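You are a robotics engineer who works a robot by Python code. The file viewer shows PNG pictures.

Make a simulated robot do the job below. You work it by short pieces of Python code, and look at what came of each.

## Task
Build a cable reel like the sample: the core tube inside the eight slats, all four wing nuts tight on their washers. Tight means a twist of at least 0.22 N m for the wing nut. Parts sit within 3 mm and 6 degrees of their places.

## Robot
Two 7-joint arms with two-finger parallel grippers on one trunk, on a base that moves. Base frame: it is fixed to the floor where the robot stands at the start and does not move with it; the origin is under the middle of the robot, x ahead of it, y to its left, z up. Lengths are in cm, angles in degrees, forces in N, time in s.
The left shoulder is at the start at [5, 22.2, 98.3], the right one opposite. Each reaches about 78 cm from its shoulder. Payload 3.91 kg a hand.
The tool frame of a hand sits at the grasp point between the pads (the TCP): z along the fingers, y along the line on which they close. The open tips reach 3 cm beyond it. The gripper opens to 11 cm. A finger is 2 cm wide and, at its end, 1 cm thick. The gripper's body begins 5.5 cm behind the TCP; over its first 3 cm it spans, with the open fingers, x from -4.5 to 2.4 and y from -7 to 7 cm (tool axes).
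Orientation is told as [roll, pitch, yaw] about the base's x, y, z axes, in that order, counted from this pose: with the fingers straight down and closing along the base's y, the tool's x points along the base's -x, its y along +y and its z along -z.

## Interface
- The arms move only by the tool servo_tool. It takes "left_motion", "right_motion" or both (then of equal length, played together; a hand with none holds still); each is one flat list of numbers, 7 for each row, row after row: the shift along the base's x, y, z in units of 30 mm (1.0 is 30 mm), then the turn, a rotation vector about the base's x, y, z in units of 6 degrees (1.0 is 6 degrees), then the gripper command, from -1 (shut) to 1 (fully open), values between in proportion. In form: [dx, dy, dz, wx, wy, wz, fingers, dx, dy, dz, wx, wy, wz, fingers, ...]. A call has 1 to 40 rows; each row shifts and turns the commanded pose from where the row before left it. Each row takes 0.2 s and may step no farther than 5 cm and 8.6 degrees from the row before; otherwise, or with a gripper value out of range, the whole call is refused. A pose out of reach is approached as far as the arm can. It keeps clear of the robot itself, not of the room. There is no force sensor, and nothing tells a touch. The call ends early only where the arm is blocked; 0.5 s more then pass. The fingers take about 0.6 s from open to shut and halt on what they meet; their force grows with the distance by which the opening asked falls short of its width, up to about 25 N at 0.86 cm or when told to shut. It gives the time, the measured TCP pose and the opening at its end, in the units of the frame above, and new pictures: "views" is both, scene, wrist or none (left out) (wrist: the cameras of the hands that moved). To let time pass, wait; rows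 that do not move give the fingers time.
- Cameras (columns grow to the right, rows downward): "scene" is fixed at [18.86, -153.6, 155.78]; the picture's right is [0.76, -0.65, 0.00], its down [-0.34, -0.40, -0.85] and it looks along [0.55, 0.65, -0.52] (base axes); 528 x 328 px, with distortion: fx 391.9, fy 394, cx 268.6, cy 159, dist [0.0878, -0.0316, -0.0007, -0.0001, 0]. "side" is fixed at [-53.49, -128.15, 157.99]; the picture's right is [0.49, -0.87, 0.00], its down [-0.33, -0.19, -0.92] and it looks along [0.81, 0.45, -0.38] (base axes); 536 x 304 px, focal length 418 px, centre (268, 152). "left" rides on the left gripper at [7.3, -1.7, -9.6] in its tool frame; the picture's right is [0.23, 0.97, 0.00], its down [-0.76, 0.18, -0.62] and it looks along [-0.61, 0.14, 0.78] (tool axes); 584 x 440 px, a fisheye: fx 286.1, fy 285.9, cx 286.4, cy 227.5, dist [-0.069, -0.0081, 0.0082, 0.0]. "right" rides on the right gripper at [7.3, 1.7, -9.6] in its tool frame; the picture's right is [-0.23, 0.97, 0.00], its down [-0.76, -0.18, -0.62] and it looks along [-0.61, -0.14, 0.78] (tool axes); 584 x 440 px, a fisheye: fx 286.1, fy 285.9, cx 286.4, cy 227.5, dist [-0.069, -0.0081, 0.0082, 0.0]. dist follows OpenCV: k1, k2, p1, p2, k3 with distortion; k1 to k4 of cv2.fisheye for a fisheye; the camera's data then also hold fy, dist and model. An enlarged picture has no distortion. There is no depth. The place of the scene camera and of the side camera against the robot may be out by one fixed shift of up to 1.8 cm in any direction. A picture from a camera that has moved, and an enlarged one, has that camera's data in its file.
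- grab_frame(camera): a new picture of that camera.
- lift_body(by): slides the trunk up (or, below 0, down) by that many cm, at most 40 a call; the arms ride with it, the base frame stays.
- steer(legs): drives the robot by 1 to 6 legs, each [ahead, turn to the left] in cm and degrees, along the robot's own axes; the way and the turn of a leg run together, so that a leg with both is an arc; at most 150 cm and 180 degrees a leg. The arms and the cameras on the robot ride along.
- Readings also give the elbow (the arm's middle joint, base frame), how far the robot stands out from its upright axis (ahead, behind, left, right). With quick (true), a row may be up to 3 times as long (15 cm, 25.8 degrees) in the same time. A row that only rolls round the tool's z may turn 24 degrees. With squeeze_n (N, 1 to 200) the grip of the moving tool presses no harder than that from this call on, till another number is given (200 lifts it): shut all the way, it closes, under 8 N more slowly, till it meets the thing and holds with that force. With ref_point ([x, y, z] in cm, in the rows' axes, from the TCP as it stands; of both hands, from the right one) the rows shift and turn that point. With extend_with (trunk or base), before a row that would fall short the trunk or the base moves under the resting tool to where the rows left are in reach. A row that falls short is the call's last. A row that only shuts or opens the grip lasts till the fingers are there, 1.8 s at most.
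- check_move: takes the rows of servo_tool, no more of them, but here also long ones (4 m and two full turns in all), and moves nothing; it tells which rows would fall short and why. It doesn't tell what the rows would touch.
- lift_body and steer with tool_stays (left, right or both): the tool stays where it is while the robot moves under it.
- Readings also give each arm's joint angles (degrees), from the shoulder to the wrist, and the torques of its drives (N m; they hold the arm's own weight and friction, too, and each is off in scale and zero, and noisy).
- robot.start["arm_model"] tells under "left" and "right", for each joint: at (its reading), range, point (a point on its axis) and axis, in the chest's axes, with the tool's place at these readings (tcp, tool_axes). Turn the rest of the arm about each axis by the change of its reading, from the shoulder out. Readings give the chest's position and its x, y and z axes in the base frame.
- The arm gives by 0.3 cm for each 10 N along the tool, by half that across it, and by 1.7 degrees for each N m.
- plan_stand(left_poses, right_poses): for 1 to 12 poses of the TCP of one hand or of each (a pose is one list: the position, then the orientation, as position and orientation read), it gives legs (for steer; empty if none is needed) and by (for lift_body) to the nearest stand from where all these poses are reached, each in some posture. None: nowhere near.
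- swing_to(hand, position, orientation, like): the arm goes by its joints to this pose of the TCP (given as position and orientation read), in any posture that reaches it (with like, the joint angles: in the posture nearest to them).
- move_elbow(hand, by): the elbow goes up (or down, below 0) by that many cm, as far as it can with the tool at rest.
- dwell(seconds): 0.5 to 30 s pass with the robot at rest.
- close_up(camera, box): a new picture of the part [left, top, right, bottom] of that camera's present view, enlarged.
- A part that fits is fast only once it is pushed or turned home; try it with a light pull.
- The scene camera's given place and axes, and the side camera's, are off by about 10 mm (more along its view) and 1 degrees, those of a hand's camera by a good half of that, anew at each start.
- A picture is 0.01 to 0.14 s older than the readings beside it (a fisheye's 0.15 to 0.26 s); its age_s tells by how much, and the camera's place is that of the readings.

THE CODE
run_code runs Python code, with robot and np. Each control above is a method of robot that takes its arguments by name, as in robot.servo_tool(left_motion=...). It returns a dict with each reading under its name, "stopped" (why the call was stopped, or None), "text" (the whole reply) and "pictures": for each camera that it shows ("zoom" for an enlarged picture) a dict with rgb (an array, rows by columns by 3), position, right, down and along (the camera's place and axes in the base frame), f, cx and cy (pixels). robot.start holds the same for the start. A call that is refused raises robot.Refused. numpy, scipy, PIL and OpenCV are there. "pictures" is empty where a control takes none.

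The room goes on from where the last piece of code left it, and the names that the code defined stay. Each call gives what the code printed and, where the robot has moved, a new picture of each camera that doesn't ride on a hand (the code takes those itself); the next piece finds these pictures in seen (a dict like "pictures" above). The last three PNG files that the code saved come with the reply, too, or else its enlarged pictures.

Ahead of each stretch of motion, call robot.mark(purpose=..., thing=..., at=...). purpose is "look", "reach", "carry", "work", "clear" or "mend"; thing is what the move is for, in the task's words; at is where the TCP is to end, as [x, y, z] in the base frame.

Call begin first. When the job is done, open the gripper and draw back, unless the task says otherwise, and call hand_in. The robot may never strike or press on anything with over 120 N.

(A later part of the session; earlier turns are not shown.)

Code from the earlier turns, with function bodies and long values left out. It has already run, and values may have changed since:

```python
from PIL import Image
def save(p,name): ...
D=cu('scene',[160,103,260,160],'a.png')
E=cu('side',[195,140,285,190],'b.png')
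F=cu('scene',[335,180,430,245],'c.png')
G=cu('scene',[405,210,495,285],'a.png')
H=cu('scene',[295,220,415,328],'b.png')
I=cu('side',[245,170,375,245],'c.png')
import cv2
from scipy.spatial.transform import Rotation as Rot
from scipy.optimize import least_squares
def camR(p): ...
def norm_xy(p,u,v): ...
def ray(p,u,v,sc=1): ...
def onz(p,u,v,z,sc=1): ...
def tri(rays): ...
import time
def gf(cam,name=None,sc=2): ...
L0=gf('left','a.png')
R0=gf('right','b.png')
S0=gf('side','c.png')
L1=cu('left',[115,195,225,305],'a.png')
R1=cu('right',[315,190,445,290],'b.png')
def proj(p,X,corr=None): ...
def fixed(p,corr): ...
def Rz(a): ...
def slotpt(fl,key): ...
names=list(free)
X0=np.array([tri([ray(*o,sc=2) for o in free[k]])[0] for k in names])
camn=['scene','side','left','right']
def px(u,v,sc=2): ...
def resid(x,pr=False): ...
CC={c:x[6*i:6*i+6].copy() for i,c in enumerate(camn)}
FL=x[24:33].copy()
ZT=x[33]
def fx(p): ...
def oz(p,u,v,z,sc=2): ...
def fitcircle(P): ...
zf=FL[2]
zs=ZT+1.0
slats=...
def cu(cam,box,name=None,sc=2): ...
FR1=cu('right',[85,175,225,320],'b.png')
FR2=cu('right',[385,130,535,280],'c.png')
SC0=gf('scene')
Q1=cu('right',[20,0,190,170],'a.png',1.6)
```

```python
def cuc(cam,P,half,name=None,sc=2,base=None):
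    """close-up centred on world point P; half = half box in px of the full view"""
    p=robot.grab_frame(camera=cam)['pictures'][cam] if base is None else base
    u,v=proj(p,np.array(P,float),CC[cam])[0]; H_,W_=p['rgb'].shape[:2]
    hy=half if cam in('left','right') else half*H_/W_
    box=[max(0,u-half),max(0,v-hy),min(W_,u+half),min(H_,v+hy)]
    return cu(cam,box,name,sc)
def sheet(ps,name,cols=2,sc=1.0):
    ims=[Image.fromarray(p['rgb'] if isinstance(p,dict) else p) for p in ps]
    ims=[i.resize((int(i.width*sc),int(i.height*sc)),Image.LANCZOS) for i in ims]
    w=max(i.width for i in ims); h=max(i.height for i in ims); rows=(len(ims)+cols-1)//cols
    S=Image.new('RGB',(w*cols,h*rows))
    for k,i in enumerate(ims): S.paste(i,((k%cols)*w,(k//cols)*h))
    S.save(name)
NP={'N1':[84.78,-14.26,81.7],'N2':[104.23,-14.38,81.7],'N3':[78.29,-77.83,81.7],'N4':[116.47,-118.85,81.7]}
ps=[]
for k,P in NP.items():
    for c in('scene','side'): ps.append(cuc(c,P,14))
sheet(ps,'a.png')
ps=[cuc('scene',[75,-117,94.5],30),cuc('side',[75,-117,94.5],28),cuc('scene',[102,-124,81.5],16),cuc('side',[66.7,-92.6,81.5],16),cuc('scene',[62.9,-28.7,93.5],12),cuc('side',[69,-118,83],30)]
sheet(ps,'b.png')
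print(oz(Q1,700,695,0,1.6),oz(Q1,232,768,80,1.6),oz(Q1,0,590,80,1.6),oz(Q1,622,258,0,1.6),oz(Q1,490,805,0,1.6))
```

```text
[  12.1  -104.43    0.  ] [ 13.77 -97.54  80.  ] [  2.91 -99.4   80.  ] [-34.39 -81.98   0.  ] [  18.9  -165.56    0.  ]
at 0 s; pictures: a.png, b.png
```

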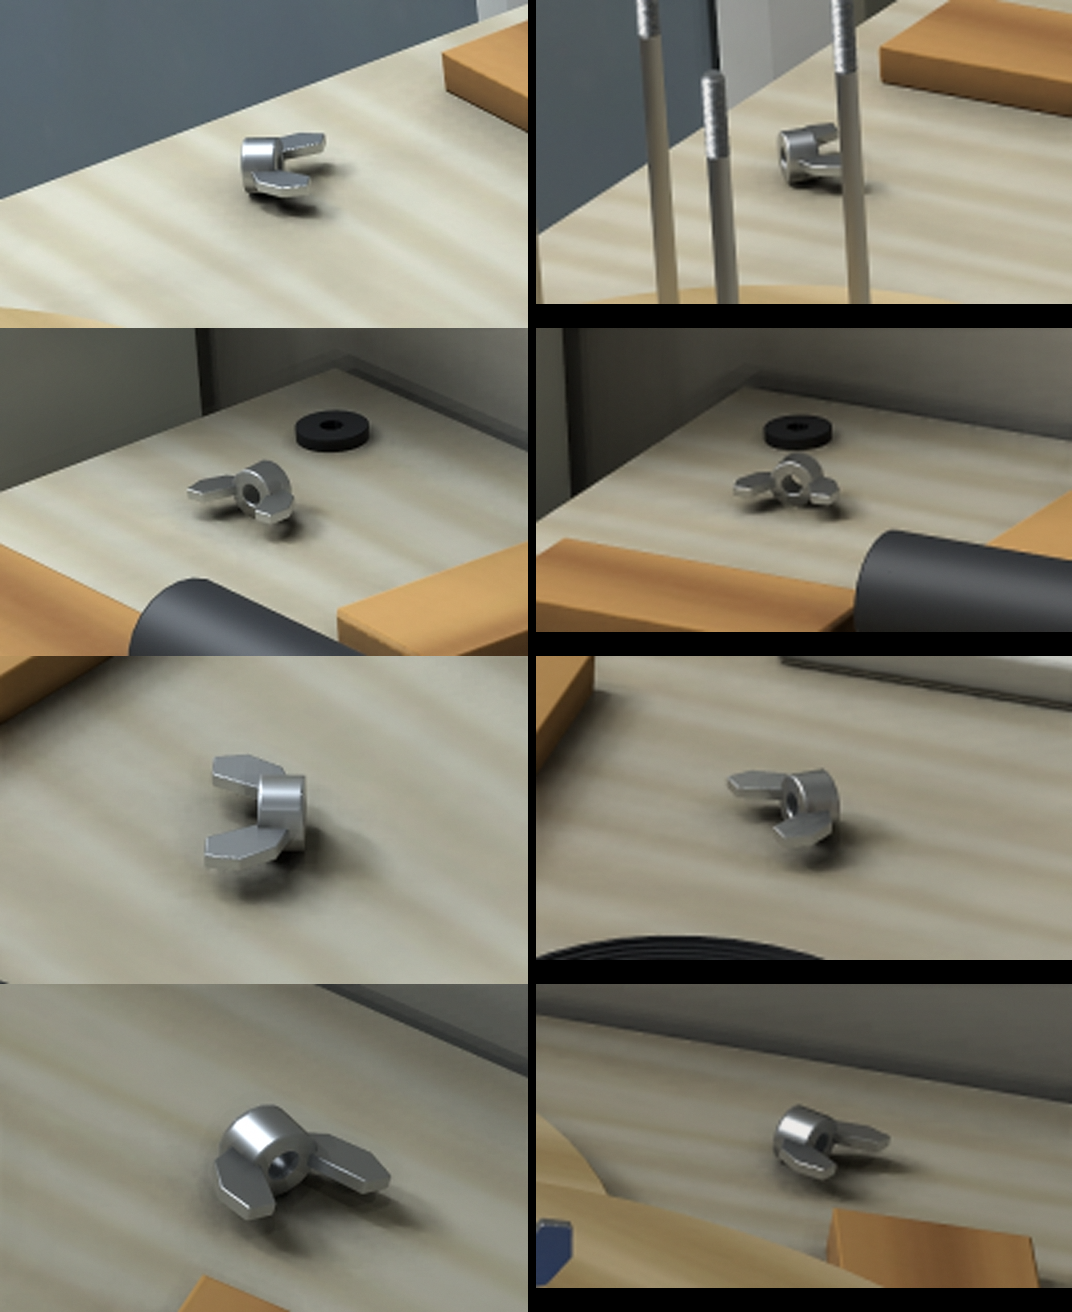

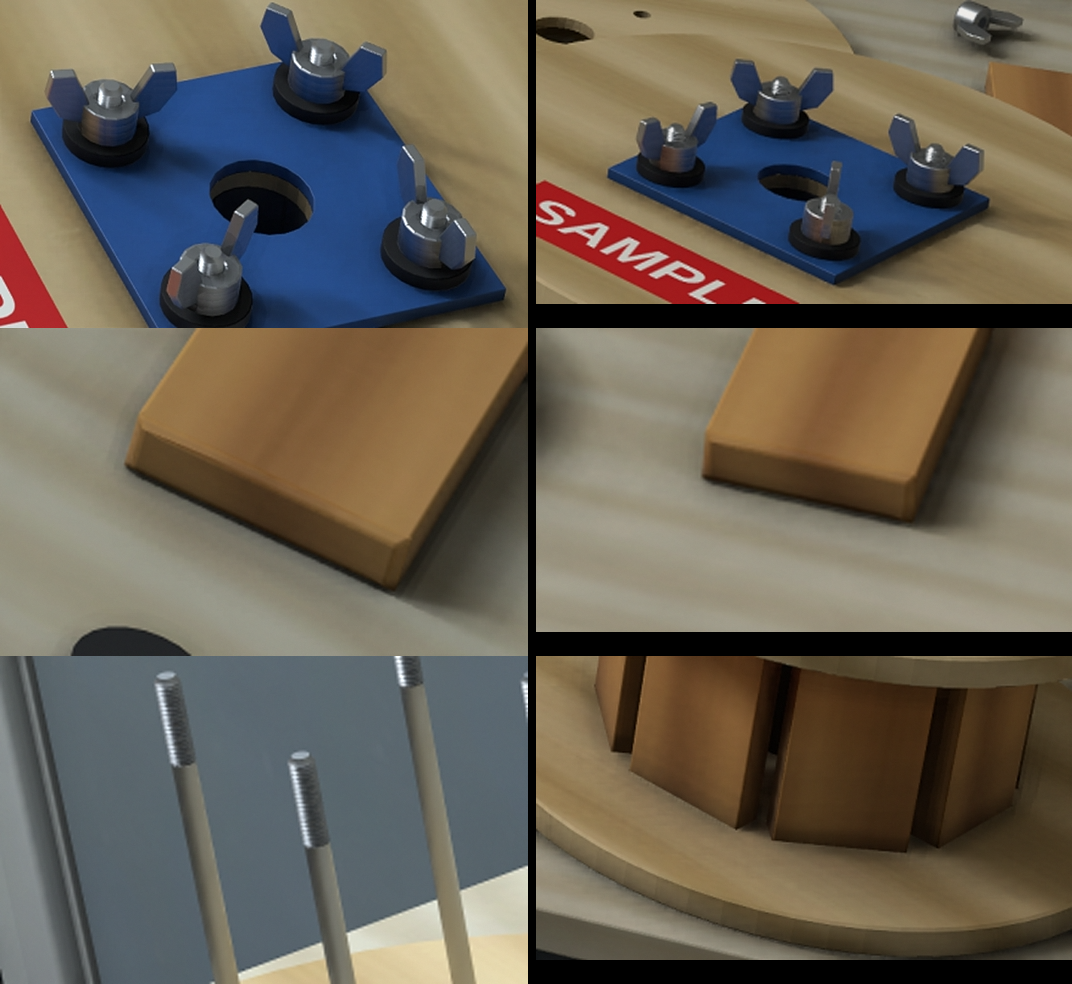

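```python
AM=robot.start['arm_model']
R_DOWN=np.array([[-1,0,0],[0,1,0],[0,0,-1.]])  # columns = tool axes
def rpy2R(o): return Rot.from_euler('xyz',o,degrees=True).as_matrix()@R_DOWN
def R2rpy(R): return Rot.from_matrix(R@R_DOWN.T).as_euler('xyz',degrees=True)
def rodr(a,t):
    K=np.array([[0,-a[2],a[1]],[a[2],0,-a[0]],[-a[1],a[0],0]]); return np.eye(3)+np.sin(t)*K+(1-np.cos(t))*K@K
MOD={}
for h in('left','right'):
    m=AM[h]; ax=np.array(m['axis']); ax/=np.linalg.norm(ax,axis=1)[:,None]
    MOD[h]=dict(at=np.array(m['at']),ax=ax,pt=np.array(m['point']),tcp=np.array(m['tcp']),R=Rot.from_matrix(np.array(m['tool_axes']).T).as_matrix(),rng=np.array(m['range']))
def fk(h,q):
    m=MOD[h]; R=np.eye(3); t=np.zeros(3); pts=[]; axs=[]
    for i in range(7):
        pts.append(R@m['pt'][i]+t); axs.append(R@m['ax'][i])
        Ri=rodr(m['ax'][i],np.radians(q[i]-m['at'][i])); t=t+R@(m['pt'][i]-Ri@m['pt'][i]); R=R@Ri
    return R@m['tcp']+t,R@m['R'],np.array(pts),np.array(axs)
def ik(h,p,R,q0,it=60,pull=0.0):
    m=MOD[h]; q=np.array(q0,float); lo,hi=m['rng'][:,0]+1,m['rng'][:,1]-1; mid=(lo+hi)/2
    for k in range(it):
        pp,RR,pts,axs=fk(h,q); e=np.r_[p-pp,20*Rot.from_matrix(R@RR.T).as_rotvec()]
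        if np.linalg.norm(e)<0.02 and (pull==0 or k>15): break
        J=np.r_[np.cross(axs,pp-pts).T,20*axs.T]
        wgt=np.ones(7)
        for rep in range(2):
            Jw=J*wgt; Ji=Jw.T@np.linalg.inv(Jw@Jw.T+1.0*np.eye(6)); dq=np.degrees(Ji@e)*wgt
            if pull and k<15: 
                g=-pull*((q-mid)/(hi-lo)*2)**3*wgt; dq+=(np.eye(7)-np.linalg.pinv(Jw)@Jw)@g
            hit=((q+dq>hi)&(q>=hi-1e-6))|((q+dq<lo)&(q<=lo+1e-6))
            if not hit.any(): break
            wgt[hit]=0
        s=np.abs(dq).max(); dq*=min(1,20/max(s,1e-9)); q=np.clip(q+dq,lo,hi)
    pp,RR,pts,axs=fk(h,q)
    return q,np.linalg.norm(np.r_[p-pp,20*Rot.from_matrix(R@RR.T).as_rotvec()]),pts
for h in MOD:
    for q in ([0,0,0,2,0,0,0],[0,0,0,90,0,0,0],[45,20,0,60,0,0,0],[45,20,0,60,0,60,0]):
        p,R,pts,axs=fk(h,q); print(h,q,p,'el',pts[3],'wr',pts[5],np.linalg.norm(pts[5]-pts[1]).round(1),'x',R[:,0],'z',R[:,2])
for q4 in (2,10,20,30,45,60,90,120,144):
    p,R,pts,axs=fk('left',[0,0,0,q4,0,0,0]); print(q4,np.linalg.norm(pts[5]-pts[1]).round(1),end='; ')
```

```text
left [0, 0, 0, 2, 0, 0, 0] [  6.67  22.22 -77.6 ] el [  7.    22.22 -29.76] wr [  6.01  22.22 -58.61] 58.6 x [-1.    0.   -0.03] z [ 0.03 -0.   -1.  ]
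left [0, 0, 0, 90, 0, 0, 0] [ 54.8   22.22 -31.76] el [  7.    22.22 -29.76] wr [ 35.8   22.22 -31.76] 44.2 x [-0. -0. -1.] z [ 1. -0. -0.]
left [45, 20, 0, 60, 0, 0, 0] [71.78 41.16 -6.83] el [ 26.19  32.4  -18.36] wr [ 53.84  37.91 -12.15] 52.7 x [ 0.22  0.3  -0.93] z [0.94 0.17 0.28]
left [45, 20, 0, 60, 0, 60, 0] [59.16 34.66  5.8 ] el [ 26.19  32.4  -18.36] wr [ 53.84  37.91 -12.15] 52.7 x [ 0.93  0.3  -0.22] z [ 0.28 -0.17  0.94]
right [0, 0, 0, 2, 0, 0, 0] [  6.67 -22.23 -77.61] el [  6.99 -22.22 -29.76] wr [  6.   -22.22 -58.63] 58.6 x [-1.    0.   -0.03] z [ 0.03 -0.   -1.  ]
right [0, 0, 0, 90, 0, 0, 0] [ 54.8  -22.23 -31.76] el [  6.99 -22.22 -29.76] wr [ 35.8  -22.22 -31.76] 44.2 x [ 0. -0. -1.] z [ 1. -0.  0.]
right [45, 20, 0, 60, 0, 0, 0] [ 71.79 -41.18  -6.82] el [ 26.19 -32.4  -18.37] wr [ 53.84 -37.92 -12.15] 52.7 x [ 0.22 -0.3  -0.93] z [ 0.94 -0.17  0.28]
right [45, 20, 0, 60, 0, 60, 0] [ 59.16 -34.68   5.8 ] el [ 26.19 -32.4  -18.37] wr [ 53.84 -37.92 -12.15] 52.7 x [ 0.93 -0.3  -0.22] z [0.28 0.17 0.94]
2 58.6; 10 58.7; 20 58.4; 30 57.6; 45 55.6; 60 52.7; 90 44.2; 120 32.8; 144 21.9;
at 0 s; pictures: none, as the robot has not moved
```

```python
from scipy.ndimage import map_coordinates, gaussian_filter
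def toolpose(r,h): return np.array(r[h+'_position'],float),rpy2R(r[h+'_orientation'])
# nominal camera in tool frame
NOM={}
for h,p in(('left',L0),('right',R0)):
    P,R=toolpose(robot.start,h); print(h,R.T@(p['position']-P),(camR(p)@R).round(4).tolist())
def orth(M):
    u,s,vt=np.linalg.svd(M); return u@vt
NOM['left']=(np.array([7.3,-1.7,-9.6]),orth(np.array([[0.23,0.97,0],[-0.76,0.18,-0.62],[-0.61,0.14,0.78]])))
NOM['right']=(np.array([7.3,1.7,-9.6]),orth(np.array([[-0.23,0.97,0],[-0.76,-0.18,-0.62],[-0.61,-0.14,0.78]])))
t=np.array([7.3,-1.7,-9.6]); al=-t/np.linalg.norm(t); print(al,NOM['left'][1].round(4).tolist())
def intool(p):
    q=dict(p); t,R=NOM[p['cam']]; q['position']=t; q['right'],q['down'],q['along']=R; return q
def seg(a,b,n=12,t0=0.08,t1=0.92):
    a=np.array(a,float); b=np.array(b,float); t=np.linspace(t0,t1,n)[:,None]; return a+(b-a)*t,np.tile((b-a)/np.linalg.norm(b-a),(n,1))
def arc(c,r,n=36,a0=0,a1=360,R=np.eye(3)):
    t=np.radians(np.linspace(a0,a1,n,endpoint=(a1-a0)<360)); 
    return np.array(c)+(r*np.c_[np.cos(t),np.sin(t),0*t])@R.T,np.c_[-np.sin(t),np.cos(t),0*t]@R.T
def cat(L): return np.concatenate([a for a,b in L]),np.concatenate([b for a,b in L])
def prep(p):
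    if 'g' not in p: p['g']=gaussian_filter(np.sqrt(p['rgb'].astype(float)+4)*16,(0.7,0.7,0))
    return p['g']
def edgesearch(p,uv,nn,w,minmag=3,prefer=0.5):
    g=prep(p); s=np.arange(-w-1,w+1.01,0.5); tt=np.c_[-nn[:,1],nn[:,0]]
    prof=0
    for o in(-1.5,0,1.5):
        pts=uv[:,None,:]+s[None,:,None]*nn[:,None,:]+o*tt[:,None,:]
        prof=prof+np.stack([map_coordinates(g[:,:,c],[pts[...,1],pts[...,0]],order=1,mode='nearest') for c in range(3)],-1)/3
    d=np.linalg.norm(prof[:,2:]-prof[:,:-2],axis=-1)/np.sqrt(3); s2=s[1:-1]
    loc=(d[:,1:-1]>=d[:,:-2])&(d[:,1:-1]>=d[:,2:])
    sc=d[:,1:-1]*loc*(1-prefer*(np.abs(s2[1:-1])/(w+0.5))**1)
    i=sc.argmax(1)+1; k=np.arange(len(uv)); a,b,c=d[k,i-1],d[k,i],d[k,i+1]
    off=s2[i]+0.5*np.clip(0.5*(a-c)/np.minimum(a-2*b+c,-1e-6),-1,1)
    H_,W_=g.shape[:2]; ok=(sc.max(1)>minmag)&(uv[:,0]>3)&(uv[:,0]<W_-4)&(uv[:,1]>3)&(uv[:,1]<H_-4)
    return uv+off[:,None]*nn,ok,b
def projn(p,X,T,corr=None):
    uv=proj(p,X,corr); d=proj(p,X+0.01*T,corr)-uv; d/=np.maximum(np.linalg.norm(d,axis=1),1e-9)[:,None]
    return uv,np.c_[-d[:,1],d[:,0]]
def edgefit(model,x0,ws=(12,6,3,2),prior=None,minmag=3,verbose=True):
    """model(x)-> list of (picture, X, T, corr)"""
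    x=np.array(x0,float)
    for w in ws:
        M=model(x); obs=[]
        for p,X,T,corr in M:
            uv,nn=projn(p,X,T,corr); e,ok,mag=edgesearch(p,uv,nn,w,minmag)
            if p.get('mask') is not None: ok&=p['mask'](uv,X)
            obs.append((e,nn,ok))
        def f(x):
            r=[(((proj(p,X,corr)-e)*nn).sum(1))[ok] for (p,X,T,corr),(e,nn,ok) in zip(model(x),obs)]
            return np.concatenate(r)
        s=max(0.5,w/5)
        def ff(x):
            r=f(x)/s; r=np.sign(r)*np.sqrt(np.log1p(r*r))*s
            return np.r_[r,prior(x)] if prior else r
        sol=least_squares(ff,x,x_scale='jac',max_nfev=25); x=sol.x
    r=f(x)
    try: sd=np.sqrt(np.diag(np.linalg.inv(sol.jac.T@sol.jac)))*0.6
    except Exception: sd=x*0
    if verbose: print('edges',len(r),'of',sum(len(m[1]) for m in M),'inl',(np.abs(r)<1).sum(),'med',np.median(np.abs(r)).round(2))
    return x,sd,obs
def overlay(p,X,corr=None,sc=2,col=(255,0,0),im=None,rad=1):
    if im is None: im=cv2.resize(p['rgb'],None,fx=sc,fy=sc,interpolation=cv2.INTER_CUBIC)
    for u,v in proj(p,X,corr):
        if abs(u)<5000 and abs(v)<5000: cv2.circle(im,(int(round((u+.5)*sc-.5)),int(round((v+.5)*sc-.5))),rad,col,-1)
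    return im
def bright(im,g=0.55): return (255*(im/255.)**g).astype(np.uint8)
FL1=cu('left',[70,150,210,295]); FL2=cu('left',[330,190,470,335])
def fingeredges(w,hw=1.0,zt=3.0):
    L=[]
    for s in(-1,1):
        L+=[seg([hw,s*w/2,-3],[hw,s*w/2,zt],20,0,1),seg([-hw,s*w/2,-2],[-hw,s*w/2,zt],20,0,1),seg([-hw,s*w/2,zt],[hw,s*w/2,zt],10,0,1)]
    return cat(L)
X,T=fingeredges(11)
sheet([overlay(dict(intool(p),rgb=bright(p['rgb'])),X,CC[p['cam']],1) for p in(FL1,FL2,FR1,FR2)],'a.png')
```

```text
left [ 7.29 -1.55 -9.39] [[0.2277, 0.9737, -0.002], [-0.7625, 0.177, -0.6224], [-0.6056, 0.1432, 0.7828]]
right [ 7.13  1.58 -9.62] [[-0.2297, 0.9733, -0.0011], [-0.7596, -0.18, -0.6251], [-0.6086, -0.1428, 0.7806]]
[-0.6   0.14  0.79] [[0.2293, 0.9734, 0.0017], [-0.7605, 0.1802, -0.6238], [-0.6075, 0.1417, 0.7816]]
at 0 s; pictures: a.png
```

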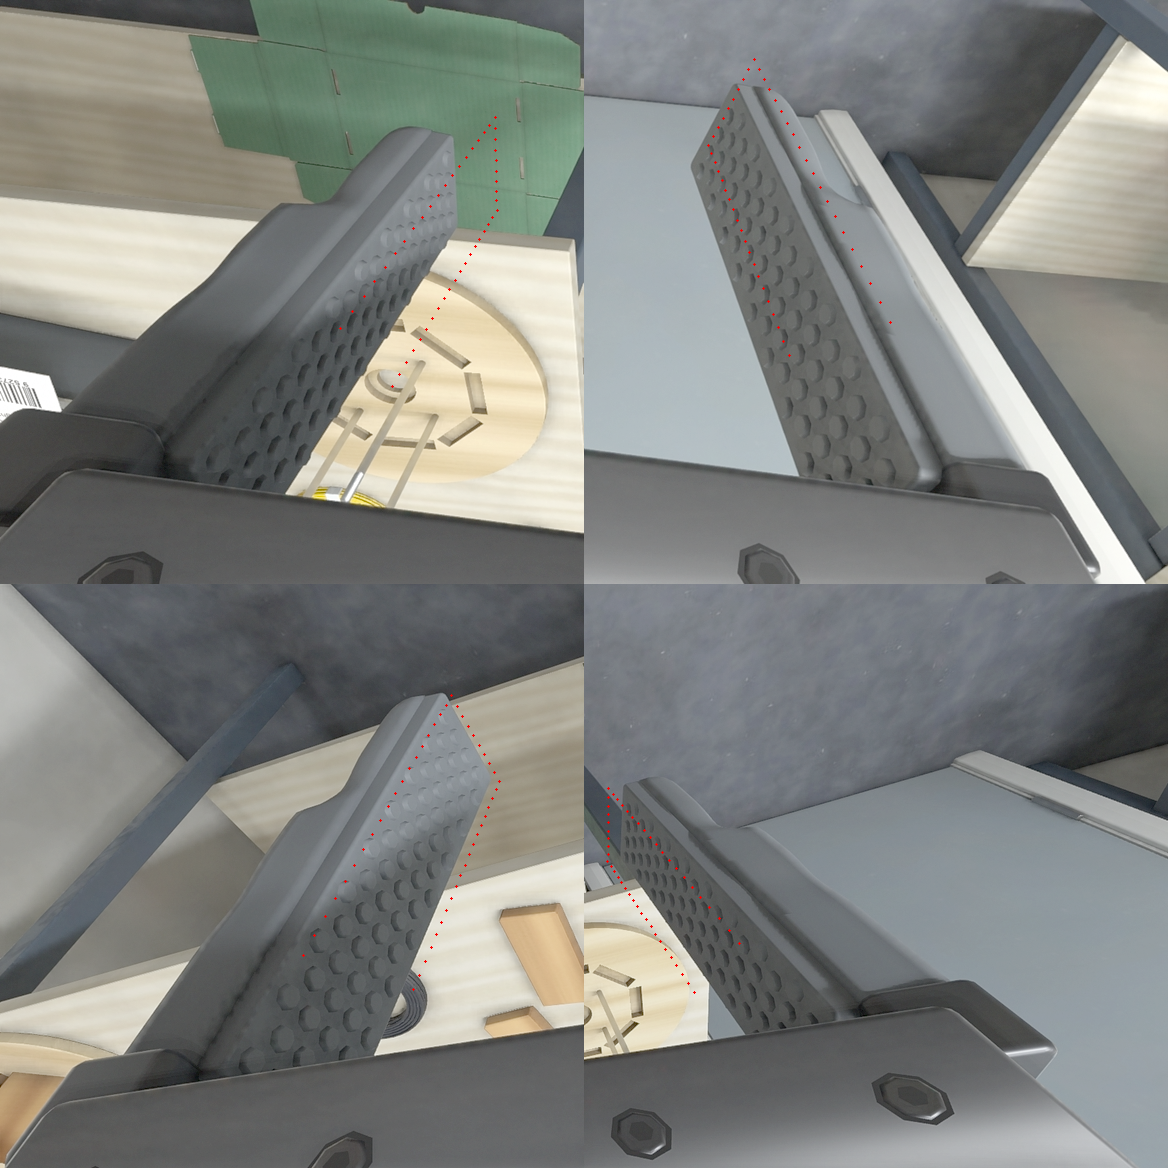

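```python
def grid(p,step=50,g=0.55):
    im=bright(p['rgb'],g).copy()
    for k in range(0,584,step):
        cv2.line(im,(k,0),(k,6),(255,255,0),1); cv2.line(im,(0,k),(6,k),(255,255,0),1)
    return im
def box(u,v,h): return [u-h,v-h,u+h,v+h]
TL=[cu('left',box(160,180,24)),cu('left',box(378,222,24)),cu('right',box(178,208,24)),cu('right',box(410,160,24))]
sheet([grid(p) for p in TL],'a.png')
BL=[cu('left',box(u/2,v/2,22)) for u,v in[(180,612),(333,661),(760,707),(878,700)]]
BR=[cu('right',box(u/2,v/2,22)) for u,v in[(200,674),(316,681),(811,627),(991,571)]]
sheet([grid(p,g=0.45) for p in BL+BR],'b.png',cols=4,sc=0.5)
```

```text
at 0 s; pictures: a.png, b.png
```

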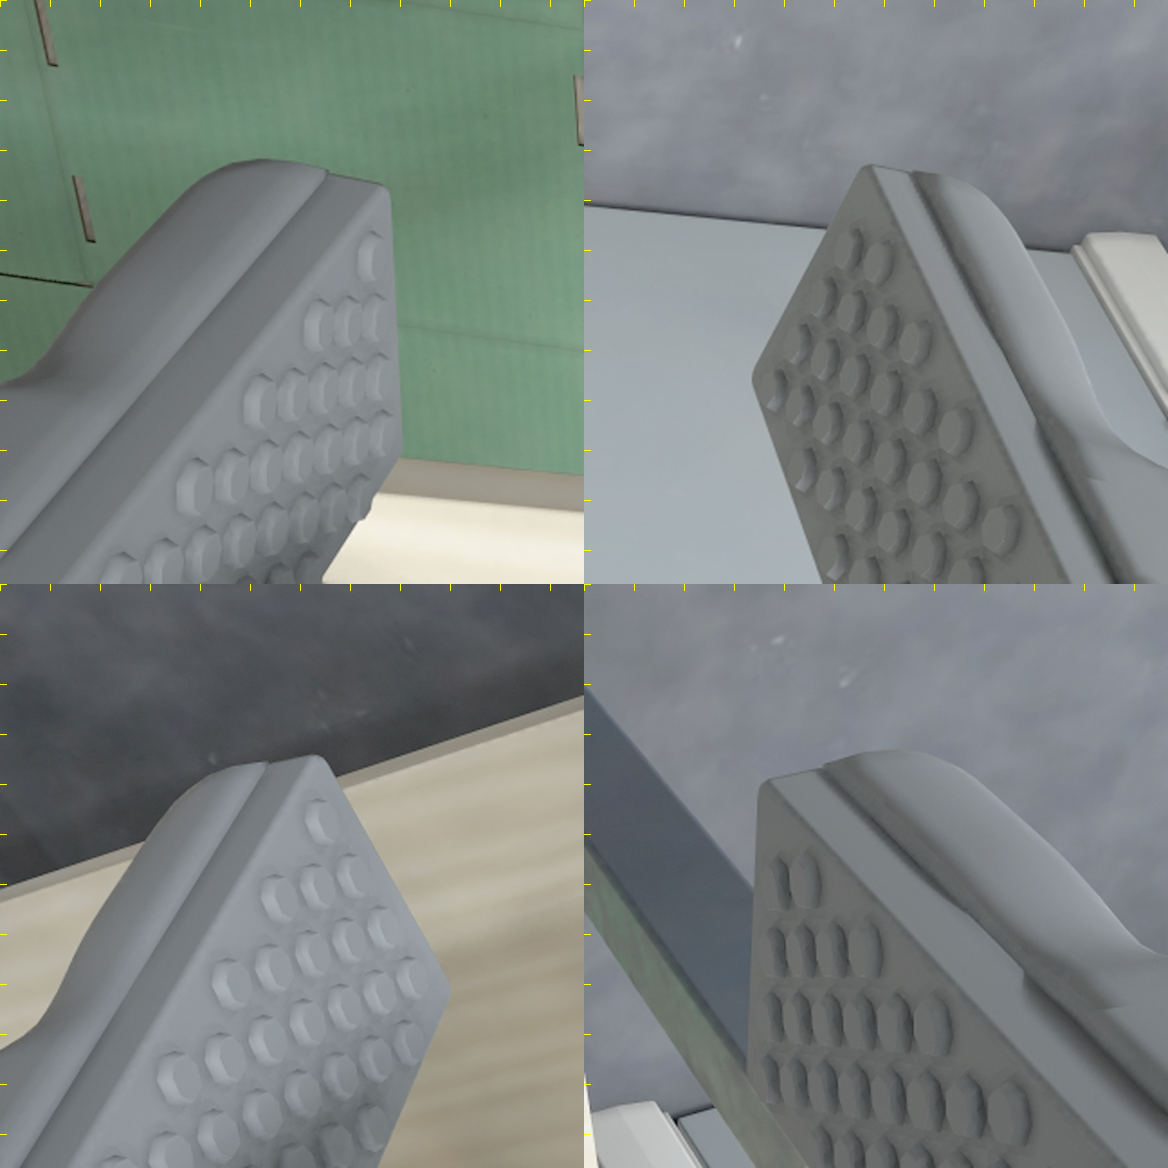

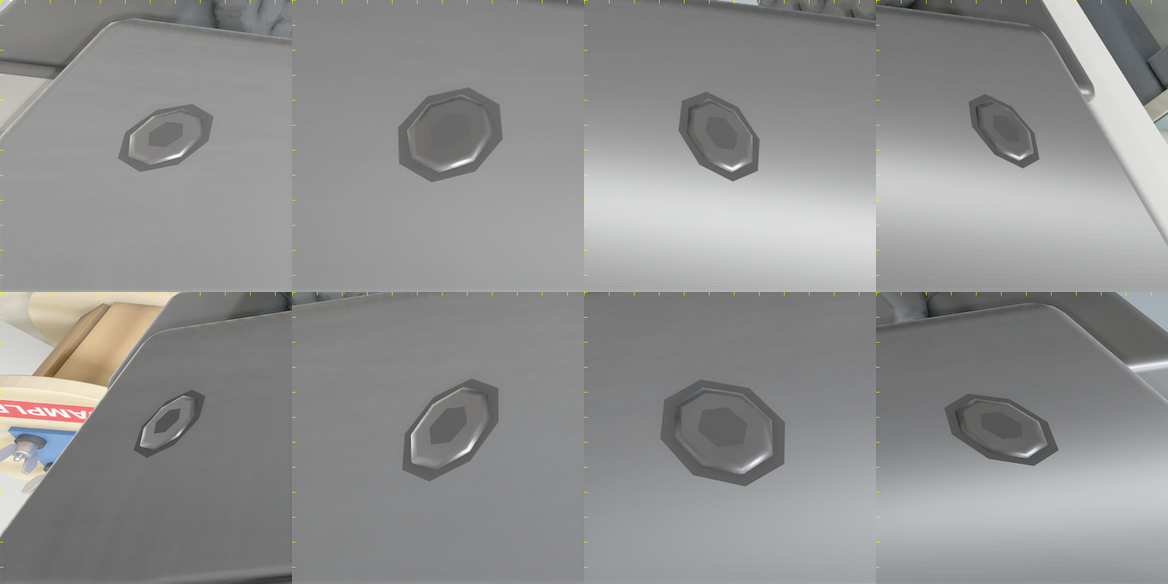

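```python
bm={'left':[[(372,258)],[(320,327),(349,322),(375,318)],[(262,404),(294,396),(325,389),(353,383),(379,378)],[(197,491),(234,479),(269,469),(302,459),(331,451),(358,443),(383,437)]],
'right':[[(323,824)],[(280,901),(319,889),(354,878)],[(234,986),(275,970),(314,956),(350,942),(384,930)],[(181,1080),(226,1060),(268,1042),(308,1024),(346,1008),(381,994),(413,981)]]}
bp={'left':[[(848,248),(878,263)],[(823,298),(851,314),(881,328),(914,345)],[(799,346),(825,360),(853,376),(885,393),(918,412),(954,432)],[(776,391),(799,407),(827,424),(858,442),(889,461),(923,483),(960,505),(1000,532)]],
'right':[[(778,884),(805,881)],[(775,952),(800,952),(830,952),(864,952)],[(772,1019),(797,1020),(827,1022),(858,1023),(893,1025),(931,1026)],[(770,1080),(794,1084),(821,1088),(851,1092),(885,1097),(922,1102),(963,1108),(1007,1116)]]}
tips={'left':[(0,1,-1,389,184),(0,-1,-1,403,457),(1,1,1,284,161),(1,-1,1,166,378)],'right':[(2,1,-1,320,168),(2,-1,-1,453,409),(3,1,1,175,199)]}
bolts={'left':[(166,137.5),(158.5,134.5),(135.5,136.5),(128,131)],'right':[(169.5,131.5),(158.5,138),(139,140.5),(125.5,137.5)]}
edgeobs={'left':[(FL1,1,-1,165,458),(FL1,-1,-1,286,494),(FL2,1,1,354,485),(FL2,-1,1,215,476)],'right':[(FR1,-1,-1,374,470),(FR2,-1,1,163,450)]}
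def fingres(cc,g,pr=False):
    x0,x1,z0,dx,dz,yb,hw,xb,zb,y1,y2,yp=g; r=[]
    for hi,h in enumerate(('left','right')):
        off=np.array([0,584*hi]); e1=[];e2=[];e3=[];e4=[]
        for rr,row in enumerate(bm[h]):
            for m,uv in enumerate(row): e1+=list(proj(intool(TL[2*hi]),[x0-m*dx/2,-yb,z0-rr*dz+m*dz/2],cc[h])[0]-(np.array(uv)-off))
        for rr,row in enumerate(bp[h]):
            for m,uv in enumerate(row): e1+=list(proj(intool(TL[2*hi+1]),[x1-rr*dx+m*dx/2,yb,z0-m*dz/2],cc[h])[0]-(np.array(uv)-off-[584,0]))
        for i,sx,sy,u,v in tips[h]: e2+=list(proj(intool(TL[i]),[sx*hw,sy*yp,3.0],cc[h])[0]-[u,v])
        for p,uv,y in zip(BL if h=='left' else BR,bolts[h],(-y2,-y1,y1,y2)): e3+=list(proj(intool(p),[xb,y,zb],cc[h])[0]-px(*uv,sc=0.5))
        for p,sx,sy,u,v in edgeobs[h]:
            a,b=proj(intool(p),[[sx*hw,sy*yp,3],[sx*hw,sy*yp,-2]],cc[h]); d=(b-a)/np.linalg.norm(b-a); w=np.array([u,v])-a; e4.append(d[0]*w[1]-d[1]*w[0])
        r+=list(np.array(e1)/1.5)+list(np.array(e2)/2)+list(np.array(e3)/1.5)+list(np.array(e4)/2.5)
        if pr: print(h,np.std(e1).round(2),np.round(e2,1),np.round(e3,1),np.round(e4,1))
    r+=[(yb-5.5)/0.02]
    return np.array(r)
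def f(x):
    cc={'left':x[:6],'right':x[6:12]}
    return np.r_[fingres(cc,x[12:]),x[:3]/0.5,np.degrees(x[3:6])/0.6,x[6:9]/0.5,np.degrees(x[9:12])/0.6]
g0=[0.8,0.55,2.7,0.45,0.75,5.5,1,2.4,-6,2.8,5,5.53]
sol=least_squares(f,np.r_[CC['left'],CC['right'],g0],loss='soft_l1',x_scale='jac'); x=sol.x
np.set_printoptions(precision=3)
fingres({'left':x[:6],'right':x[6:12]},x[12:],True)
sd=np.sqrt(np.diag(np.linalg.inv(sol.jac.T@sol.jac)))
print(x[:3],np.degrees(x[3:6]),x[6:9],np.degrees(x[9:12]),x[12:]); print(sd[:3],np.degrees(sd[3:6]),sd[12:])
FG0=x[12:].copy(); CCF={'left':x[:6].copy(),'right':x[6:12].copy()}
```

```text
left 0.98 [-0.6 -0.7 -0.9 -2.3 -2.9  1.  -0.7  1.5] [-0.9  0.4 -0.3  0.5  0.4 -0.4 -0.4 -0.6] [ 24.4   0.4 -11.4  -0.5]
right 1.01 [-1.9  0.7 -0.1 -0.4  0.4 -4.2] [-0.1  0.7  0.1  0.1 -0.4  0.1 -0.6 -0.9] [ 0.9 -2.2]
[ 0.638 -0.601  0.045] [-0.045  0.324  0.31 ] [-0.192  0.077  0.955] [-0.04   0.106  0.148] [ 0.717  0.544  2.553  0.416  0.831  5.502  0.979  2.284 -6.34   2.524  4.602  5.551]
[0.014 0.032 0.079] [0.119 0.047 0.036] [0.031 0.032 0.052 0.002 0.004 0.02  0.008 0.043 0.064 0.014 0.026 0.03 ]
at 0 s; pictures: none, as the robot has not moved
```

```python
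def resid2(x):
    y=x[:-6].copy()
    r=resid(y)[:-12]
    e=x[-6:]
    pr=[]
    for i,h in ((2,'left'),(3,'right')):
        d=y[6*i:6*i+6]-CCF[h]; pr+=list(d[:3]/0.13)+list(np.degrees(d[3:])/0.15)
    return np.r_[r,pr,e]
x0=np.r_[CC['scene'],CC['side'],CCF['left'],CCF['right'],FL,ZT,X0.ravel(),np.zeros(6)]
sol=least_squares(resid2,x0,loss='soft_l1',x_scale='jac'); x=sol.x[:-6]; resid(x,True)
for i,c in enumerate(camn): print(c,x[6*i:6*i+3],np.degrees(x[6*i+3:6*i+6]))
CC={'scene':x[:6].copy(),'side':x[6:12].copy(),'left':CCF['left'].copy(),'right':CCF['right'].copy()}
FL=x[24:33].copy(); ZT=x[33]; print(FL,ZT)
for k,P in zip(names,x[34:].reshape(-1,3)): print(k,P.round(2))
np.set_printoptions(precision=2)
zf=FL[2]; zs=ZT+1.0
print('top flange',fitcircle([oz(F,u,v,zf) for u,v in [(114,290),(420,99),(940,405),(640,601),(180,437),(200,152),(780,199),(850,545)]]))
print('top hole',fitcircle([oz(F,u,v,zf) for u,v in [(475,322),(564,337),(512,302),(527,356)]]))
SL={}
for k,(p,c) in slats.items():
    P=np.array([oz(p,u,v,zs) for u,v in c]); SL[k]=P; print(k,P[:,:2].round(1).tolist(),P.mean(0))
print('table',oz(L1,1000,176,ZT),oz(E,250,88,ZT),oz(G,843,163,ZT),oz(S0,946,549,ZT))
```

```text
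right 0.5314217647442782
left 0.44475673965291657
scene 0.5658099939442519
side 0.7174785536929813
scene [0.94  0.112 0.62 ] [ 0.86   0.279 -0.317]
side [ 1.737 -0.186 -0.953] [ 0.955  0.135 -0.317]
left [ 0.545 -0.519  0.009] [-0.078  0.084  0.202]
right [-0.109 -0.109  0.961] [0.108 0.154 0.214]
[ 67.072 -25.336  81.046   6.188   5.998   7.196   2.305   4.216  12.938] 79.90766790785526
wash1 [109.93 -10.06  80.18]
wash2 [ 92.53 -45.12  80.26]
plateh1 [109.63 -32.26  80.22]
plateh2 [104.31 -35.07  80.25]
corner_fl [112.64  -6.08  79.89]
corner_fr [ 125.55 -126.88   79.91]
tfl_c [ 107.21 -104.27   81.05]
tfl_h1 [ 109.88 -100.98   81.04]
tfl_h2 [ 110.46 -106.87   81.05]
tfl_h3 [ 103.93 -101.62   81.05]
samp_pl1 [  74.   -111.77   92.37]
samp_pl2 [  70.32 -119.71   92.37]
samp_pl3 [  78.25 -123.23   92.37]
slat_c1 [ 92.54 -11.05  80.88]
slat_c2 [ 96.98 -10.59  80.95]
slat_c3 [ 93.64 -21.75  80.93]
slat_b3 [ 93.6  -21.73  79.92]
tubeend [ 98.28 -33.38  81.62]
top flange (array([ 107.13, -104.23]), np.float64(11.885055720064754))
top hole (array([ 107.22, -104.29]), np.float64(1.2898062376982085))
S1 [[92.5, -11.1], [97.0, -10.5], [93.7, -21.6]] [ 94.41 -14.43  80.91]
S2 [[102.2, -22.1], [113.0, -21.5], [113.2, -26.1], [102.2, -26.8]] [107.65 -24.14  80.91]
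S3 [[88.0, -56.8], [83.3, -56.3]] [ 85.68 -56.58  80.91]
S4 [[89.0, -59.2], [93.9, -59.7], [92.4, -70.3], [87.7, -69.8]] [ 90.76 -64.75  80.91]
S5 [[60.8, -60.3], [71.8, -61.0], [71.6, -65.4], [60.5, -64.7]] [ 66.18 -62.84  80.91]
S6 [[72.3, -67.4], [83.2, -65.9], [83.8, -70.4], [72.8, -71.7]] [ 78.03 -68.85  80.91]
S7 [[67.2, -90.8], [78.3, -89.4], [78.8, -93.9], [67.9, -95.2]] [ 73.07 -92.33  80.91]
S8 [[102.7, -122.5], [113.4, -120.6], [114.2, -125.0], [103.5, -126.9]] [ 108.44 -123.74   80.91]
table [ 51.47 -12.    79.91] [112.51  -6.15  79.91] [ 125.57 -126.87   79.91] [  64.8  -133.63   79.91]
at 0 s; pictures: none, as the robot has not moved
```

```python
TO=np.array([52.0,-12.2,0]); TH=6.1
def W(u,w,z=0): return TO+Rz(TH)@np.array([u,w,0])+[0,0,z]
def Tb(P): return (np.array(P)-TO)@Rz(TH)
def tR(chi,beta=0,roll=0):
    """chi: azimuth of the tool's x (camera side); beta: lean of the wrist toward that side"""
    c,b=np.radians(chi),np.radians(beta); e=np.array([np.cos(c),np.sin(c),0]); k=np.array([0,0,1.])
    z=-(np.sin(b)*e+np.cos(b)*k); x=np.cos(b)*e-np.sin(b)*k; R=np.c_[x,np.cross(z,x),z]
    return R@Rot.from_euler('x',roll,degrees=True).as_matrix()
rng=np.random.default_rng(0)
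def margin(h,q): r=MOD[h]['rng']; m=np.minimum(q-r[:,0],r[:,1]-q); m[3]=min(q[3]-5,144-q[3]); return m.min()
def best(h,P,R,st,fam=-1,n=4):
    Rs=Rz(st[3]); p=Rs.T@(np.array(P)-st[:3]); Rr=Rs.T@R; out=None
    for k in range(n):
        q0=np.array([30,25+20*k,0,70,0,-60,0.]) if fam<0 else np.array([30,40+20*k,0,70,rng.choice([-120,120]),60,0.])
        if k>0: q0+=rng.normal(0,20,7); q0[6]=rng.choice([-100,0,100])
        q,e,pts=ik(h,p,Rr,q0,it=50,pull=6)
        if e<0.1 and np.sign(q[5])==fam and (out is None or margin(h,q)>out[0]): out=(margin(h,q),q,pts@Rs.T+st[:3])
    return out
def tip(P,R,d=2.2): return np.array(P)-R[:,2]*d
RC=FL[:3].copy()
def slotc(k,fl=None):
    fl=FL if fl is None else fl
    return fl[:3]+Rz(fl[3]+45*k)@np.array([(fl[4]+fl[5])/2,0,0])
tests=[]
def add(n,h,P,R): tests.append((n,h,tip(P,R),R))
add('tube pickA','left',W(43.5,-16.5,81.8),tR(96,45)); add('tube pickB','left',W(43.5,-16.5,81.8),tR(276,-45))
for chi,b in((51,-45),(231,45),(141,45)): add('tube place %d'%chi,'left',RC+[0,0,9],tR(chi,b))
add('S1 A','left',W(42.6,-4.5,80.5),tR(96,45)); add('S1 B','left',W(42.6,-4.5,80.5),tR(276,-45)); add('S1 v','left',W(42.6,-8.5,80.5),tR(96,0))
add('S2 A','left',W(54,-18,80.5)-[4,0,0],tR(183,45)); add('S2 v','left',W(52,-18,80.5),tR(183,0))
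for k in(1,3,5,7):
    for h in('left','right'):
        add('slot%d up'%k,h,slotc(k)+[0,0,9],tR(6+45*k+180,-45)); add('slot%d low'%k,h,slotc(k)+[0,0,9],tR(6+45*k,45))
for h in('left','right'):
    for chi in(186,96,276): add('vert %d'%chi,h,slotc(0)+[0,0,9.5],tR(chi,0))
for n,P,chi in(('S3',[86.4,-51.3,80.5],262),('S4',[90.8,-64.7,80.5],262),('S5',[66.2,-62.8,80.5],176),('S6',[78,-68.8,80.5],188),('S7',[73,-92.3,80.5],187)):
    add(n,'right',P,tR(chi,0))
for n,P in(('plate',[108.3,-36.4,80.3]),('W1',[109.9,-10,80.3]),('N2',[105,-13.7,80.5]),('W2',[92.5,-45,80.3])): add(n,'left',P,tR(170,0))
def evalst(u,w,phi,z,tests=tests):
    st=np.r_[W(u,w,z),phi+TH]; print('stand',st)
    for n,h,P,R in tests:
        o=best(h,P,R,st); print('  %-16s %-5s'%(n,h), 'no' if o is None else '%3d %s elbow %s'%(o[0],o[1].round().astype(int),Tb(o[2][3]).round()))
t=time.time(); evalst(-19,-22,-30,114); print(time.time()-t)
r=robot.check_move(left_motion=[3,0,-3,0,0,0,1]); print(r['text'])
```

```text
stand [ 35.45 -36.09 114.   -23.9 ]
  tube pickA       left   34 [ 25  44  -6  70  85 -81 -71] elbow [16.  7. 95.]
  tube pickB       left   39 [ 26  49 -13  70  91 -76 109] elbow [16.  9. 97.]
  tube place 51    left    1 [  99   20 -122  142   85 -108   17] elbow [ 25. -12. 118.]
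  tube place 231   left    1 [ -17  -19  -34  142  -84 -112   52] elbow [-15. -11.  87.]
  tube place 141   left  no
  S1 A             left   42 [ 21  68 -29  62 121 -70 -91] elbow [ 15.  15. 103.]
  S1 B             left   18 [ 18  42  20  62  75 -97  93] elbow [14.  8. 94.]
  S1 v             left   16 [ 35  50 -25  79  55 -98 -53] elbow [19.  7. 99.]
  S2 A             left   49 [ 31  46 -39  90  15 -65  61] elbow [18.  6. 96.]
  S2 v             left   15 [ 67  16   5  21   2 -88  10] elbow [ 24. -11. 104.]
  slot1 up         left   23 [-26  68  22 117 115 -91  94] elbow [  8.  20. 104.]
  slot1 low        left   17 [-21  62  21 117 111 -97 -84] elbow [  7.  19. 101.]
  slot1 up         right no
  slot1 low        right no
  slot3 up         left  no
  slot3 low        left  no
  slot3 up         right no
  slot3 low        right no
  slot5 up         left    6 [  97    5 -116  135   95 -108   25] elbow [ 23. -19. 117.]
  slot5 low        left  no
  slot5 up         right   1 [-15 -21 -52 128  -2 -96 146] elbow [-25. -30.  87.]
  slot5 low        right  15 [ 14  -4 -64 128  16 -91   0] elbow [-17. -45.  85.]
  slot7 up         left    2 [  82   40  -96   97  114 -112   46] elbow [ 26.  -2. 110.]
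  slot7 low        left    1 [  80   40  -93   97  113 -114 -133] elbow [ 26.  -2. 110.]
  slot7 up         right no
  slot7 low        right no
  vert 186         left    7 [  37   66  -37  136   78 -106   89] elbow [ 18.  13. 104.]
  vert 96          left    7 [ 57  72 -59 136  82 -96   1] elbow [ 19.  14. 109.]
  vert 276         left  no
  vert 186         right no
  vert 96          right no
  vert 276         right no
  S3               right   7 [ 67 -16 -62  34  50 -89 -61] elbow [  2. -48. 104.]
  S4               right no
  S5               right  17 [ 53  34 -69 108  61 -97  46] elbow [-15. -67.  99.]
  S6               right  37 [ 79  24 -96  72  83 -77  17] elbow [ -7. -66. 108.]
  S7               right  17 [ 55  25 -23  47  33 -97 -33] elbow [-12. -66. 100.]
  plate            left  no
  W1               left  no
  N2               left   26 [ 63  39 -43  31  55 -87  -1] elbow [ 24.  -1. 105.]
  W2               left   25 [ 66  20 -68  60  64 -89  50] elbow [ 23. -11. 103.]
1.8037734031677246
every row is in reach
at 0 s; pictures: scene, side
```

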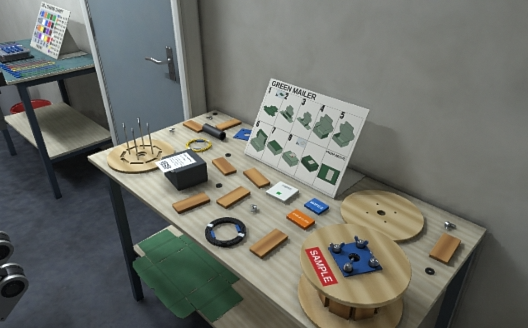

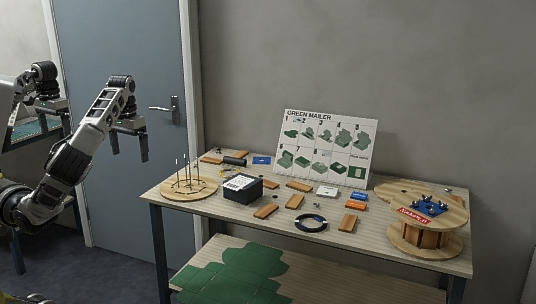

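```python
tL=[t for t in tests if not t[0] in('S3','S4','S5','S6','S7')]
for h in('right',):
    tL.append(('tube pickA',h,tip(W(43.5,-16.5,81.8),tR(96,45)),tR(96,45)))
evalst(10,23,-80,120,tL)
tF=[t for t in tests if t[0][:4] in('slot','vert') or t[0] in('S3','S4','S5','S6','S7','W2')]
evalst(-23,-34,8,122,tF)
```

```text
stand [ 59.5   11.73 120.   -73.9 ]
  tube pickA       left   28 [  2  55 -34 115  15 -45  44] elbow [ 57.  24. 102.]
  tube pickB       left   28 [  12   61  -47  115   12  -43 -124] elbow [ 59.  22. 105.]
  tube place 51    left  no
  tube place 231   left  no
  tube place 141   left    1 [   7  -22  -54   96  -56 -108   68] elbow [21. 15. 93.]
  S1 A             left   14 [ -6  76 -52 129 -19 -43  87] elbow [ 61.  27. 111.]
  S1 B             left   14 [ -2  76 -57 129 -20 -43 -92] elbow [ 61.  26. 111.]
  S1 v             left   16 [ 15  44 -29 110  45 -98  25] elbow [54. 18. 99.]
  S2 A             left   17 [ 17   5 -14  85 -37 -98  83] elbow [37. 12. 92.]
  S2 v             left   12 [  37  -10   40   78  -31 -102   41] elbow [32.  2. 97.]
  slot1 up         left    9 [  42   48  -77  134   28  -54 -147] elbow [ 56.  11. 104.]
  slot1 low        left    9 [ 25  43 -59 134  30 -61  19] elbow [ 53.  15. 100.]
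  slot1 up         right no
  slot1 low        right   2 [  82  -18 -113   89   71 -113  164] elbow [  4. -11. 115.]
  slot3 up         left  no
  slot3 low        left    1 [  80  -22 -113   93   59 -112  153] elbow [ 25.  -6. 114.]
  slot3 up         right no
  slot3 low        right no
  slot5 up         left  no
  slot5 low        left  no
  slot5 up         right  11 [  41   24  -37   80   87 -103   95] elbow [-18.  -7. 100.]
  slot5 low        right  26 [ 53  33 -60  80 104 -89 -87] elbow [-22.  -9. 105.]
  slot7 up         left  no
  slot7 low        left    9 [  58    8  -55   53   91 -106 -103] elbow [ 40.  -3. 105.]
  slot7 up         right no
  slot7 low        right no
  vert 186         left    8 [  56   18  -67  103   60 -106  154] elbow [ 44.  -1. 105.]
  vert 96          left   10 [  59   19  -70  103   62 -104   65] elbow [ 45.  -1. 106.]
  vert 276         left   11 [  59   19  -71  103   63 -103 -115] elbow [ 45.  -1. 106.]
  vert 186         right  14 [  64    7  -76   93   64 -101    0] elbow [ -8. -13. 107.]
  vert 96          right no
  vert 276         right  13 [  63    7  -75   93   63 -102  -91] elbow [ -8. -12. 107.]
  plate            left  no
  W1               left   18 [ -3  47   2 101  48 -96  70] elbow [ 55.  25. 100.]
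  N2               left   41 [ 39  70 -64 103  69 -72  96] elbow [ 61.  19. 111.]
  W2               left  no
  tube pickA       right no
stand [ 32.74 -48.45 122.    14.1 ]
  slot1 up         left    3 [  56   27  -54   53   93 -111   61] elbow [  0.   4. 108.]
  slot1 low        left    5 [  58   28  -59   53   97 -109 -119] elbow [  0.   4. 109.]
  slot1 up         right no
  slot1 low        right no
  slot3 up         left   14 [-18  26   9 130  59 -77 140] elbow [-29.   1.  96.]
  slot3 low        left   14 [ 12  79 -48 130  61 -26  -4] elbow [-22.  18. 115.]
  slot3 up         right no
  slot3 low        right no
  slot5 up         left    3 [   0    2  -53  122  -48 -111 -112] elbow [-20. -12.  92.]
  slot5 low        left   12 [-14 -11 -42 122 -61 -95  56] elbow [-26. -19.  94.]
  slot5 up         right   1 [-22 -22 -40 119 -21 -68 164] elbow [-25. -44.  96.]
  slot5 low        right  25 [  75    6 -116  119   16  -74   96] elbow [ 14. -53. 114.]
  slot7 up         left    1 [  78   -7 -109   43   93 -114   -2] elbow [  8. -13. 115.]
  slot7 low        left  no
  slot7 up         right   5 [  41  -18  -11   57   40 -110   85] elbow [  3. -43. 102.]
  slot7 low        right  23 [ 52   1 -52  57  84 -90 -85] elbow [  9. -51. 105.]
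  vert 186         left    9 [  49   26  -53   94   54 -106   43] elbow [ -1.   3. 105.]
  vert 96          left   25 [ 68  33 -80  94  72 -89 -39] elbow [  1.   7. 113.]
  vert 276         left  no
  vert 186         right   2 [ 59 -20 -57  50  39 -99  65] elbow [  7. -40. 109.]
  vert 96          right   1 [  57  -22  -53   50   34 -101  153] elbow [  6. -40. 108.]
  vert 276         right   7 [ 71 -16 -81  50  67 -89 -17] elbow [ 10. -42. 113.]
  S3               right  20 [ 41  15 -40  67  35 -94 -40] elbow [  6. -59. 101.]
  S4               right  39 [ 58  38 -73  63  70 -75 -44] elbow [  8. -69. 110.]
  S5               right   9 [  -5   30  -20  123   28 -105   51] elbow [-13. -70.  96.]
  S6               right  27 [ 22  51 -38 101  53 -87  38] elbow [ -3. -76. 104.]
  S7               right  20 [-16  43  25  93  45 -94  -9] elbow [-16. -76. 101.]
  W2               left  no
at 0 s; pictures: none, as the robot has not moved
```

```python
t2=[t for t in tests if t[0] not in('plate','W1','W2')]
t2+=[('N2 t','left',tip([105,-13.7,80.5],tR(170,25)),tR(170,25)),('W2','right',tip([92.5,-45,80.3],tR(190,0)),tR(190,0)),
('S2 B','left',tip(W(50,-17.8,80.5),tR(3,-45)),tR(3,-45)),('tube v','left',tip(W(43.5,-19,81.8),tR(96,20)),tR(96,20))]
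evalst(-19,-14,-5,117,t2)
```

```text
stand [ 34.6  -28.14 117.     1.1 ]
  tube pickA       left  no
  tube pickB       left  no
  tube place 51    left    6 [  93  -12 -115  107   77 -109  -10] elbow [ 16.  -3. 118.]
  tube place 231   left    1 [  89  -10 -112  107   73 -113  168] elbow [ 16.  -2. 116.]
  tube place 141   left    1 [  9  27 -49 143  11 -83  23] elbow [-5. 19. 90.]
  S1 A             left  no
  S1 B             left  no
  S1 v             left  no
  S2 A             left    8 [ 51 -14 -27  33 -15 -46  40] elbow [ 10.  -2. 100.]
  S2 v             left  no
  slot1 up         left   16 [ 44  31 -46  93  97 -99 101] elbow [ 8. 20. 99.]
  slot1 low        left   15 [ 44  31 -46  93  97 -99 -79] elbow [ 8. 20. 99.]
  slot1 up         right no
  slot1 low        right no
  slot3 up         left  no
  slot3 low        left  no
  slot3 up         right no
  slot3 low        right no
  slot5 up         left  no
  slot5 low        left  no
  slot5 up         right no
  slot5 low        right no
  slot7 up         left    1 [  86  -21 -119   36  122 -114   16] elbow [ 14.  -7. 114.]
  slot7 low        left    1 [  86  -21 -120   36  123 -114 -164] elbow [ 14.  -7. 114.]
  slot7 up         right  30 [  83   26 -103   82  133  -74   83] elbow [ 10. -50. 113.]
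  slot7 low        right  12 [  51   20  -53   82   96 -102  -84] elbow [  6. -47. 100.]
  vert 186         left  no
  vert 96          left   12 [  67   19  -74  103   70 -102   -6] elbow [ 15.  13. 106.]
  vert 276         left  no
  vert 186         right  11 [  66    8  -73   95   67 -104   75] elbow [ 11. -41. 106.]
  vert 96          right   7 [  66    8  -72   95   66 -105  165] elbow [ 11. -41. 105.]
  vert 276         right  14 [  70    9  -78   95   71 -100  -13] elbow [ 12. -42. 107.]
  S3               right  16 [ 44  28 -40  75  46 -98 -55] elbow [  3. -51.  99.]
  S4               right  25 [ 54  34 -41  49  51 -89 -78] elbow [  4. -54. 103.]
  S5               right  24 [  70   82 -102  120   71  -65   48] elbow [-13. -66. 115.]
  S6               right  36 [ 44  66 -58  88  73 -79  12] elbow [ -8. -64. 108.]
  S7               right  37 [ 38  69 -42  45  79 -77 -35] elbow [-10. -64. 108.]
  N2               left  no
  N2 t             left  no
  W2               right  32 [ 66  19 -72  49  67 -83  19] elbow [ 10. -47. 106.]
  S2 B             left   17 [  62   -6  -76   32   21  -45 -119] elbow [ 14.   1. 104.]
  tube v           left  no
at 0 s; pictures: none, as the robot has not moved
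```

```python
for h in MOD:
    p,R,pts,axs=fk(h,np.zeros(7)); print(h,p,R.round(3).tolist()); print(axs.round(3).tolist(),pts.round(2).tolist())
```

```text
left [  5.    22.22 -77.56] [[-1.0, 0.0, -0.0], [0.0, 1.0, -0.0], [0.0, -0.0, -1.0]]
[[0.0, -1.0, 0.0], [1.0, 0.0, -0.0], [0.0, 0.0, 1.0], [-0.0, -1.0, 0.0], [0.0, 0.0, 1.0], [-0.0, -1.0, 0.0], [0.0, 0.0, 1.0]] [[5.0, 15.78, 0.0], [5.0, 22.22, 0.0], [5.0, 22.22, -8.93], [7.0, 22.22, -29.76], [5.0, 22.22, -38.98], [5.0, 22.22, -58.56], [5.0, 22.22, -64.06]]
right [  5.   -22.23 -77.57] [[-1.0, 0.0, 0.0], [0.0, 1.0, -0.0], [-0.0, -0.0, -1.0]]
[[0.0, -1.0, 0.0], [-1.0, 0.0, -0.0], [0.0, -0.0, -1.0], [-0.0, -1.0, 0.0], [-0.0, -0.0, -1.0], [-0.0, -1.0, 0.0], [0.0, -0.0, -1.0]] [[5.0, -15.78, 0.0], [5.0, -22.22, 0.0], [5.0, -22.22, -8.93], [6.99, -22.22, -29.76], [4.99, -22.22, -38.99], [5.0, -22.22, -58.57], [5.0, -22.22, -64.07]]
at 0 s; pictures: none, as the robot has not moved
```

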